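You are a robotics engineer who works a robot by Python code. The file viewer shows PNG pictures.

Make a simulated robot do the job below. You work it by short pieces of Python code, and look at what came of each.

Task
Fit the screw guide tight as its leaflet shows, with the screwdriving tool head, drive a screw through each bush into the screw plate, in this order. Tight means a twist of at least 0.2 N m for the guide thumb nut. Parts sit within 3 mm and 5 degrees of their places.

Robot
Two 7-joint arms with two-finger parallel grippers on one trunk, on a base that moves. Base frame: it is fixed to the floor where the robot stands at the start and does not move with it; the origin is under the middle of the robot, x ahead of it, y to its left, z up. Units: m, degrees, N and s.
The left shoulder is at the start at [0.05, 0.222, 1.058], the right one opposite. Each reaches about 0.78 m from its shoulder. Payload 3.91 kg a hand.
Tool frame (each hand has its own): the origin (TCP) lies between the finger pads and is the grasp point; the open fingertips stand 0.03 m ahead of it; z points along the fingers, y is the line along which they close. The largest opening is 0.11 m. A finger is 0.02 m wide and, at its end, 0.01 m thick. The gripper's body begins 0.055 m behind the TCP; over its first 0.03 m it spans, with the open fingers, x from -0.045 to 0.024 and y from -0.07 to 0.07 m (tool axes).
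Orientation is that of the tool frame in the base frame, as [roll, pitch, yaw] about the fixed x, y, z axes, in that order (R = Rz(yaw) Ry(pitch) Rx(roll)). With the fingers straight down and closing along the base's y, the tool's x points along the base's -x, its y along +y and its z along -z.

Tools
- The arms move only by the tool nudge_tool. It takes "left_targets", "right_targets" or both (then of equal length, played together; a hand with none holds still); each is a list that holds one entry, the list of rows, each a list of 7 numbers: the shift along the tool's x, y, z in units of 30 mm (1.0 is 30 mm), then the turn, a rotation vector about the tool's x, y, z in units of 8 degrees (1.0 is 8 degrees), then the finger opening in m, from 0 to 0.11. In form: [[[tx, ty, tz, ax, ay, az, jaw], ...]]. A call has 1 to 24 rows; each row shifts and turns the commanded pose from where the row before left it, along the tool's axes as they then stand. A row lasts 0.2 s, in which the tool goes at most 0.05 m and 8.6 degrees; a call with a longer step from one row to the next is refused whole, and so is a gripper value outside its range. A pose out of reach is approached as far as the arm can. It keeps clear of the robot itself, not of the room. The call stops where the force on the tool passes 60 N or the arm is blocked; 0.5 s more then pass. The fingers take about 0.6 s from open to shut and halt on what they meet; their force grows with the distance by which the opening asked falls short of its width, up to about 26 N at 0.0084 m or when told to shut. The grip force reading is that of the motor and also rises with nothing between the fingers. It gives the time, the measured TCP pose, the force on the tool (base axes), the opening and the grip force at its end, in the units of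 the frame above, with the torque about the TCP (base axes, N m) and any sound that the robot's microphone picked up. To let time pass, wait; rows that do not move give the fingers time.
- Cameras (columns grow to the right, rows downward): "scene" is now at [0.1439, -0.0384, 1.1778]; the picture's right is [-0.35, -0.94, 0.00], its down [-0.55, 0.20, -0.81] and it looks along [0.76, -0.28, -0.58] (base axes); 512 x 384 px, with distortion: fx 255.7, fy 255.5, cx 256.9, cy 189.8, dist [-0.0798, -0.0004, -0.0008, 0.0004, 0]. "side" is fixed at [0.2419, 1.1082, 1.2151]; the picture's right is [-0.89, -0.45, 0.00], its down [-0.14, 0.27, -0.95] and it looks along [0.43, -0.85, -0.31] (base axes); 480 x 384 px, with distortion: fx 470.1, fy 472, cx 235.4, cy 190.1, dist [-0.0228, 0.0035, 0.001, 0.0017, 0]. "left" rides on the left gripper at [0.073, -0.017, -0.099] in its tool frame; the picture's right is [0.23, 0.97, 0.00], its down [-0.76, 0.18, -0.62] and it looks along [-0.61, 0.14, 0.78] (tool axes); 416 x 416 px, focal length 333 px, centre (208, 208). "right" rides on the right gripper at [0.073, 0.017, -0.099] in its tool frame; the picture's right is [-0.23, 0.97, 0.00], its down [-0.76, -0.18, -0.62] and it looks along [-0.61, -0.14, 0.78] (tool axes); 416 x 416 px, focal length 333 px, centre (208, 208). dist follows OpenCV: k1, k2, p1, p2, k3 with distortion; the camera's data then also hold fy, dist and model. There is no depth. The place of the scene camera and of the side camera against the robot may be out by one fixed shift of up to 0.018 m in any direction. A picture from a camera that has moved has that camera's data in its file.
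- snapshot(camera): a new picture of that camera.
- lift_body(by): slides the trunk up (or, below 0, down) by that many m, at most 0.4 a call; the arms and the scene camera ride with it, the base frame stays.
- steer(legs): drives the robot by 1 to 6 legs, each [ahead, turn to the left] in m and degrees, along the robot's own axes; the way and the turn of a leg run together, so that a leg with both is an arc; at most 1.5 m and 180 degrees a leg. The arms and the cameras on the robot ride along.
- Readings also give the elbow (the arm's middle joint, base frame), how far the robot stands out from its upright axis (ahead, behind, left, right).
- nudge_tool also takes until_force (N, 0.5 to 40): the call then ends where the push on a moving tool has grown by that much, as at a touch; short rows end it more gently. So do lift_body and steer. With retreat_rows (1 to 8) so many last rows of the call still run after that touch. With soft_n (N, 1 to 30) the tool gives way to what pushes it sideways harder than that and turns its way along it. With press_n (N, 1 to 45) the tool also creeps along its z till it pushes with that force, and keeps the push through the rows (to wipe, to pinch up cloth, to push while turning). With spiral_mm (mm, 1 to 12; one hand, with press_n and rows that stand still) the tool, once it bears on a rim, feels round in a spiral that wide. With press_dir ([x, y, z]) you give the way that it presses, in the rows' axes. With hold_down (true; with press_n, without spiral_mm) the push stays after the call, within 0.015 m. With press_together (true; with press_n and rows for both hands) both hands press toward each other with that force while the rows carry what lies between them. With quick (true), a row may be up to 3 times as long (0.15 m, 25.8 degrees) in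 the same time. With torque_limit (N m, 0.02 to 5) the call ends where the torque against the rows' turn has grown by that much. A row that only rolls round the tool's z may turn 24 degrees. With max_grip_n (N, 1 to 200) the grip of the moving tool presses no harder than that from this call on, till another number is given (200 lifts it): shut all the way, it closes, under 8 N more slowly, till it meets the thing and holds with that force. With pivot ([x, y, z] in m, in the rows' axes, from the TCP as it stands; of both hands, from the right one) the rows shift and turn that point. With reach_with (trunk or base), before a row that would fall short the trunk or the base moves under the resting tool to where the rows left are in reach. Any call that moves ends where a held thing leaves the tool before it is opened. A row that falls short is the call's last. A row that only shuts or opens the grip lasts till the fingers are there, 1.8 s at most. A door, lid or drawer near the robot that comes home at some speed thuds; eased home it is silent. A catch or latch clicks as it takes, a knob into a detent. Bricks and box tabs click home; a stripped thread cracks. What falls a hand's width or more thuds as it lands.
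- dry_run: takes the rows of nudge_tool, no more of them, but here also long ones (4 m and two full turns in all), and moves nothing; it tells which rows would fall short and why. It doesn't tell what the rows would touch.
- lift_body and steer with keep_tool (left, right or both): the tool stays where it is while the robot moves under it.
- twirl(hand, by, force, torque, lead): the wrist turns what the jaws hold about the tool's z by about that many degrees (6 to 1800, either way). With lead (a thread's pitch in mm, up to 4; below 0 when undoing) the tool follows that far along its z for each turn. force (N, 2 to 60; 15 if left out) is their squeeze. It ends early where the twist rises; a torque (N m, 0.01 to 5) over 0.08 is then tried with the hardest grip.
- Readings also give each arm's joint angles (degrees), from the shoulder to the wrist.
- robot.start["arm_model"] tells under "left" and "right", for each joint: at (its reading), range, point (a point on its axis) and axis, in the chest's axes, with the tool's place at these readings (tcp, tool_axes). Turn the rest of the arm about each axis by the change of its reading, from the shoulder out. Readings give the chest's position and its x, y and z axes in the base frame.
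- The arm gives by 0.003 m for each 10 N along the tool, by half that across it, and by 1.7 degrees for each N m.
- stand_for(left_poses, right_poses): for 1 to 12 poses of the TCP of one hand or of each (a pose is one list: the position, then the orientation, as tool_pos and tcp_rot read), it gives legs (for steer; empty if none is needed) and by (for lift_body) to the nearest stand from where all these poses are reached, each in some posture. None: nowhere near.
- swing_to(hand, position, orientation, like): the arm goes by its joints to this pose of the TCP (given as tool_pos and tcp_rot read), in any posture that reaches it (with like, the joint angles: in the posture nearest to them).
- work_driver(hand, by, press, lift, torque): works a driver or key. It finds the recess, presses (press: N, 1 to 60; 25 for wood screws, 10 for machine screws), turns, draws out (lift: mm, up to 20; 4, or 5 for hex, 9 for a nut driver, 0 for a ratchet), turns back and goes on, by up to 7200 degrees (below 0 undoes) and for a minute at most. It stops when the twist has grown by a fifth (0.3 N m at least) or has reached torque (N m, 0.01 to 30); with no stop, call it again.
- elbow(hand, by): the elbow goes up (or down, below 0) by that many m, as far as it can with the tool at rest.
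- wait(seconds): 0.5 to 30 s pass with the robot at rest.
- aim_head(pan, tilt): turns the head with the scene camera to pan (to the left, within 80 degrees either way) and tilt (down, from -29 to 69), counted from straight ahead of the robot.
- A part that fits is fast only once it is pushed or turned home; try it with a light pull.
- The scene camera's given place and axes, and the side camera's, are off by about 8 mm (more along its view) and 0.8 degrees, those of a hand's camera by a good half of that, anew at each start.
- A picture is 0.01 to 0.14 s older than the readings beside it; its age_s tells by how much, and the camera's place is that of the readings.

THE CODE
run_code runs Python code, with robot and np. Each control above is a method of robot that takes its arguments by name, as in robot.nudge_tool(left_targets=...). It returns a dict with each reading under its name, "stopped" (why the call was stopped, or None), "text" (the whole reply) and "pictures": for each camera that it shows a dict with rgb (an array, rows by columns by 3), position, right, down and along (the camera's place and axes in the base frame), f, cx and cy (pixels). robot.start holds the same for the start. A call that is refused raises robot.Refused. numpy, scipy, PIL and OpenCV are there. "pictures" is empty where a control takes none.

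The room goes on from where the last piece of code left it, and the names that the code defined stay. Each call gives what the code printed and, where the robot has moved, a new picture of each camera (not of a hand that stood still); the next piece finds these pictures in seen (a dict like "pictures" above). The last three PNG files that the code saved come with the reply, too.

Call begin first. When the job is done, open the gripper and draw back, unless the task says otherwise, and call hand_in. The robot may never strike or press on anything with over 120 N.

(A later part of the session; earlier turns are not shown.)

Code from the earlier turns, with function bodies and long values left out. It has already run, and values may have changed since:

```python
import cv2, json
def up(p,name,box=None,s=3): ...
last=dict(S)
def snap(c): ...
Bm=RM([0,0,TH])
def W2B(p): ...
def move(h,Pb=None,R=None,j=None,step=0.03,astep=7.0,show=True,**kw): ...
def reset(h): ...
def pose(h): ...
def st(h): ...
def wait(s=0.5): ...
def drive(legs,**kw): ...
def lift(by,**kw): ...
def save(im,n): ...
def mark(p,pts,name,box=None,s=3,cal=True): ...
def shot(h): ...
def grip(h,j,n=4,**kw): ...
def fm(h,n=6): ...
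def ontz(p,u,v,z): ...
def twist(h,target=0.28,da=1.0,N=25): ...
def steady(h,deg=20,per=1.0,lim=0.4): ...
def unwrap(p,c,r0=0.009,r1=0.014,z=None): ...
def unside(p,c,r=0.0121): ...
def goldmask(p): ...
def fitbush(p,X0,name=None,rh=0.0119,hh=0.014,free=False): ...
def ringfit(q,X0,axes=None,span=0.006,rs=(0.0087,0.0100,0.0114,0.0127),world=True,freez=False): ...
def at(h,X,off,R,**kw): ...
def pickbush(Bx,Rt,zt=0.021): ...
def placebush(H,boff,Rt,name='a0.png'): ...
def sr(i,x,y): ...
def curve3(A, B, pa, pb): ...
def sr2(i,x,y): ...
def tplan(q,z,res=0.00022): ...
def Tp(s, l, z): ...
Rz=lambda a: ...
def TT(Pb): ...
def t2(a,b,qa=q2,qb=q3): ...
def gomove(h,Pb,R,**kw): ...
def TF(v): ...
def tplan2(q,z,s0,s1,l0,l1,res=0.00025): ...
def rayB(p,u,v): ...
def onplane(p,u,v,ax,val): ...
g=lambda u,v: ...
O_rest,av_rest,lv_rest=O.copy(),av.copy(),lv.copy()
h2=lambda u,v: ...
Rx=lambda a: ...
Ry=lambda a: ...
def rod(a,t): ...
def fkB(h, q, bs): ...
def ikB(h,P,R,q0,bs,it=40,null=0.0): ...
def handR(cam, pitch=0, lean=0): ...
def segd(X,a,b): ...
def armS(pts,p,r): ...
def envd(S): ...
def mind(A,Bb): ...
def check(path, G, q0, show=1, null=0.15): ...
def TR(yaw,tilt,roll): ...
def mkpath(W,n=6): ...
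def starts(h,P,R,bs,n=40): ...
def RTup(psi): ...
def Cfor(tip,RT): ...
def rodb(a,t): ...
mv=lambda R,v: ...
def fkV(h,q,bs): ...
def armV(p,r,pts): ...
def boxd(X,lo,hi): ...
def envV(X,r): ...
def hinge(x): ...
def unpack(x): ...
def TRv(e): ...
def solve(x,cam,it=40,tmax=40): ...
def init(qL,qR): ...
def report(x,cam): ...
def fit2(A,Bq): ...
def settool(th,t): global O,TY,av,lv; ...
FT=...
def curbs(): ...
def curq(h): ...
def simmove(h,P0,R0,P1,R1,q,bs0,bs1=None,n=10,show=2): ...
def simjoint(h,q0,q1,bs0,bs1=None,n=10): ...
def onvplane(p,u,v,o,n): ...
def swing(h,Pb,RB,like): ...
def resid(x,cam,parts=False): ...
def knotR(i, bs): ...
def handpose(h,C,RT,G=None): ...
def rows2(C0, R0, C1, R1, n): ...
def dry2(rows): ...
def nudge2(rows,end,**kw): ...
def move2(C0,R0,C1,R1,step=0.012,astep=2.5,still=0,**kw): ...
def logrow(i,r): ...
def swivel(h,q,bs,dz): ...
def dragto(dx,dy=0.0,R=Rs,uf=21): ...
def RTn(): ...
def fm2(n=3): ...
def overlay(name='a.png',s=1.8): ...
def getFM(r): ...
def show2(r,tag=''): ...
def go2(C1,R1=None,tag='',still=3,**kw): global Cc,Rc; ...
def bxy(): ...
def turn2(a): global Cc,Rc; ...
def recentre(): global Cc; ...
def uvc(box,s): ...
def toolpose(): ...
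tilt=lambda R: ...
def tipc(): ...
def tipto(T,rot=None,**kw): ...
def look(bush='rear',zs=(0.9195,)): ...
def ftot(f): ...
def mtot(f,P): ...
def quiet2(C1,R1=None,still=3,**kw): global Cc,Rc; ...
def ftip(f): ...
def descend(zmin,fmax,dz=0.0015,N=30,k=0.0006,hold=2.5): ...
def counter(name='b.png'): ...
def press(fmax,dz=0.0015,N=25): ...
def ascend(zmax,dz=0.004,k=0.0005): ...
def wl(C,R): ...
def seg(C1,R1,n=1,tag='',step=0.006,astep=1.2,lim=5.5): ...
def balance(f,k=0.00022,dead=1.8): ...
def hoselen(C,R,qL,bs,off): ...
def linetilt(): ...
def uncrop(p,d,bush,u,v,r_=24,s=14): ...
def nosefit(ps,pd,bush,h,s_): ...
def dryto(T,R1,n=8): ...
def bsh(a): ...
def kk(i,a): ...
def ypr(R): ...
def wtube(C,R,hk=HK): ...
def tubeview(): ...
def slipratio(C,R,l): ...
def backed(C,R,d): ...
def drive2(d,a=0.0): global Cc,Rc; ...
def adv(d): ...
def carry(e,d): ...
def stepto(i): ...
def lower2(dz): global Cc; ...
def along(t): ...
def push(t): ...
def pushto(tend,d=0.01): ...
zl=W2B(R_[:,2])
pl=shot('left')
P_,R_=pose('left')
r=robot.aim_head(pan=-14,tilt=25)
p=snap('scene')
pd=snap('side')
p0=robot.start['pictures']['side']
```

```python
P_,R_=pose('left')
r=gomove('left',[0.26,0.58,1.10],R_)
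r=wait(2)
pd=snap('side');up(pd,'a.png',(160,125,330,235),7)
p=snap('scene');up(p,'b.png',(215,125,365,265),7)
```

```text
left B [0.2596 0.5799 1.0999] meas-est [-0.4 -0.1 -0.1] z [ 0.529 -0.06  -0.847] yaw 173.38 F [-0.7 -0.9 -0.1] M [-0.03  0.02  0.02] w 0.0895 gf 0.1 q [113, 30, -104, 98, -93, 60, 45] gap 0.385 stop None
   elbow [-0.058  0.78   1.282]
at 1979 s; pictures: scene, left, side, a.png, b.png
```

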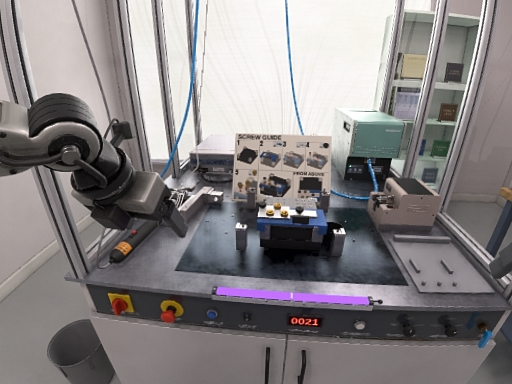

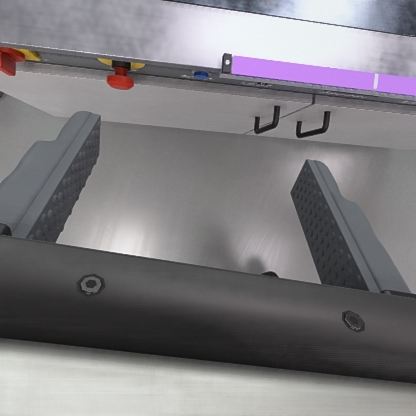

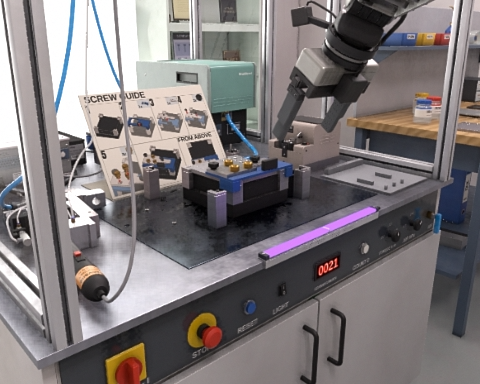

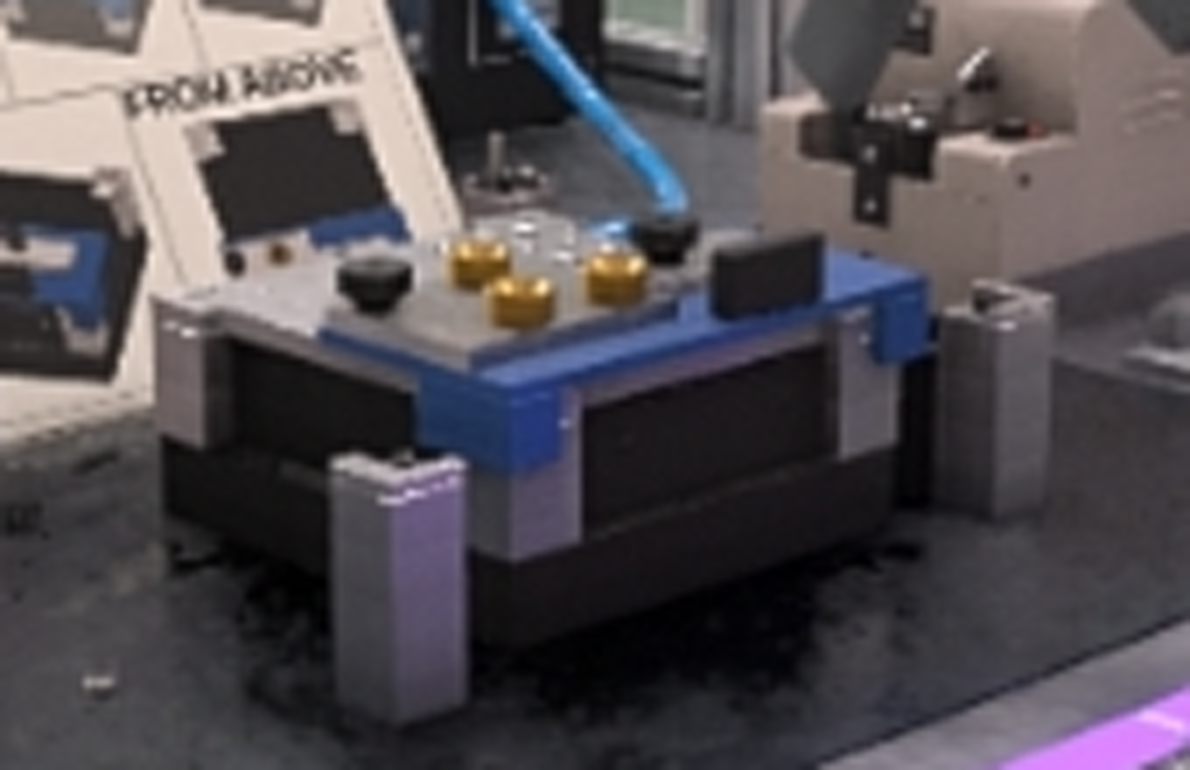

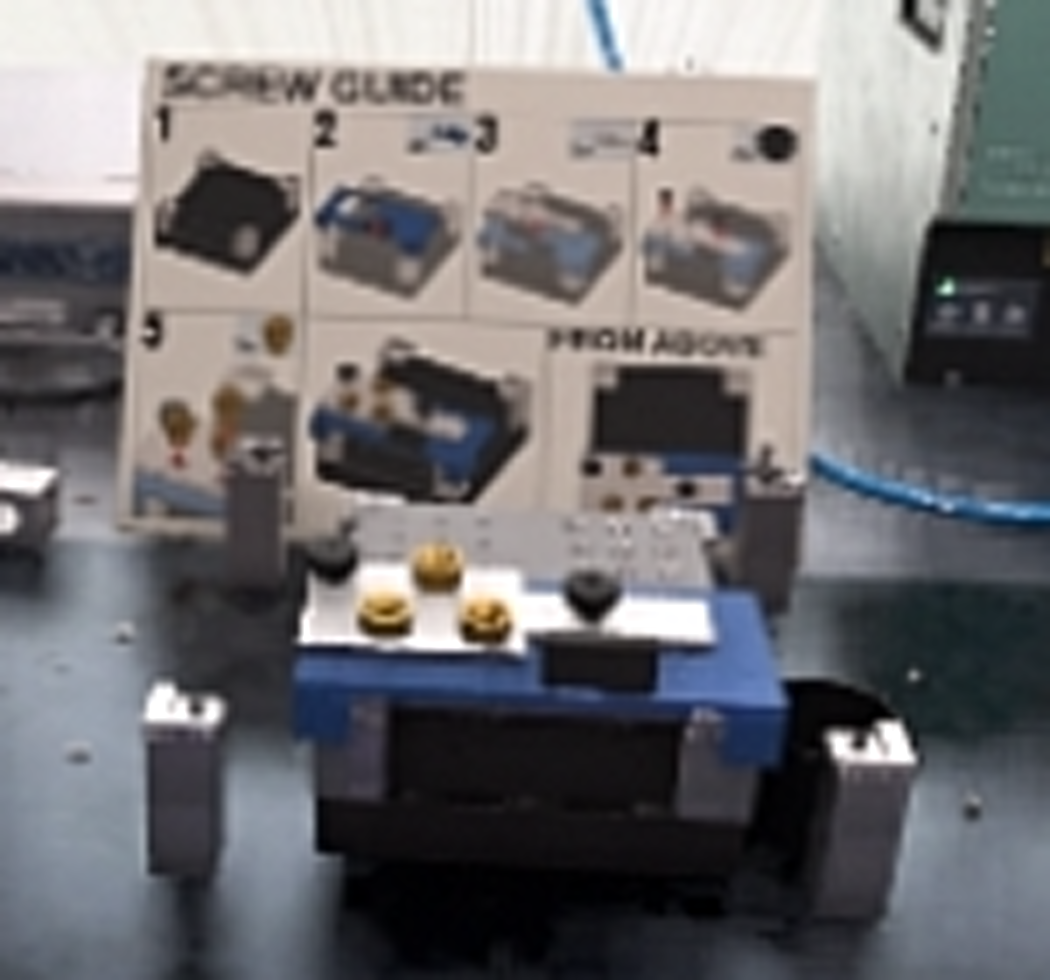

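Request:
hand_in()

```text
Handed in.
```

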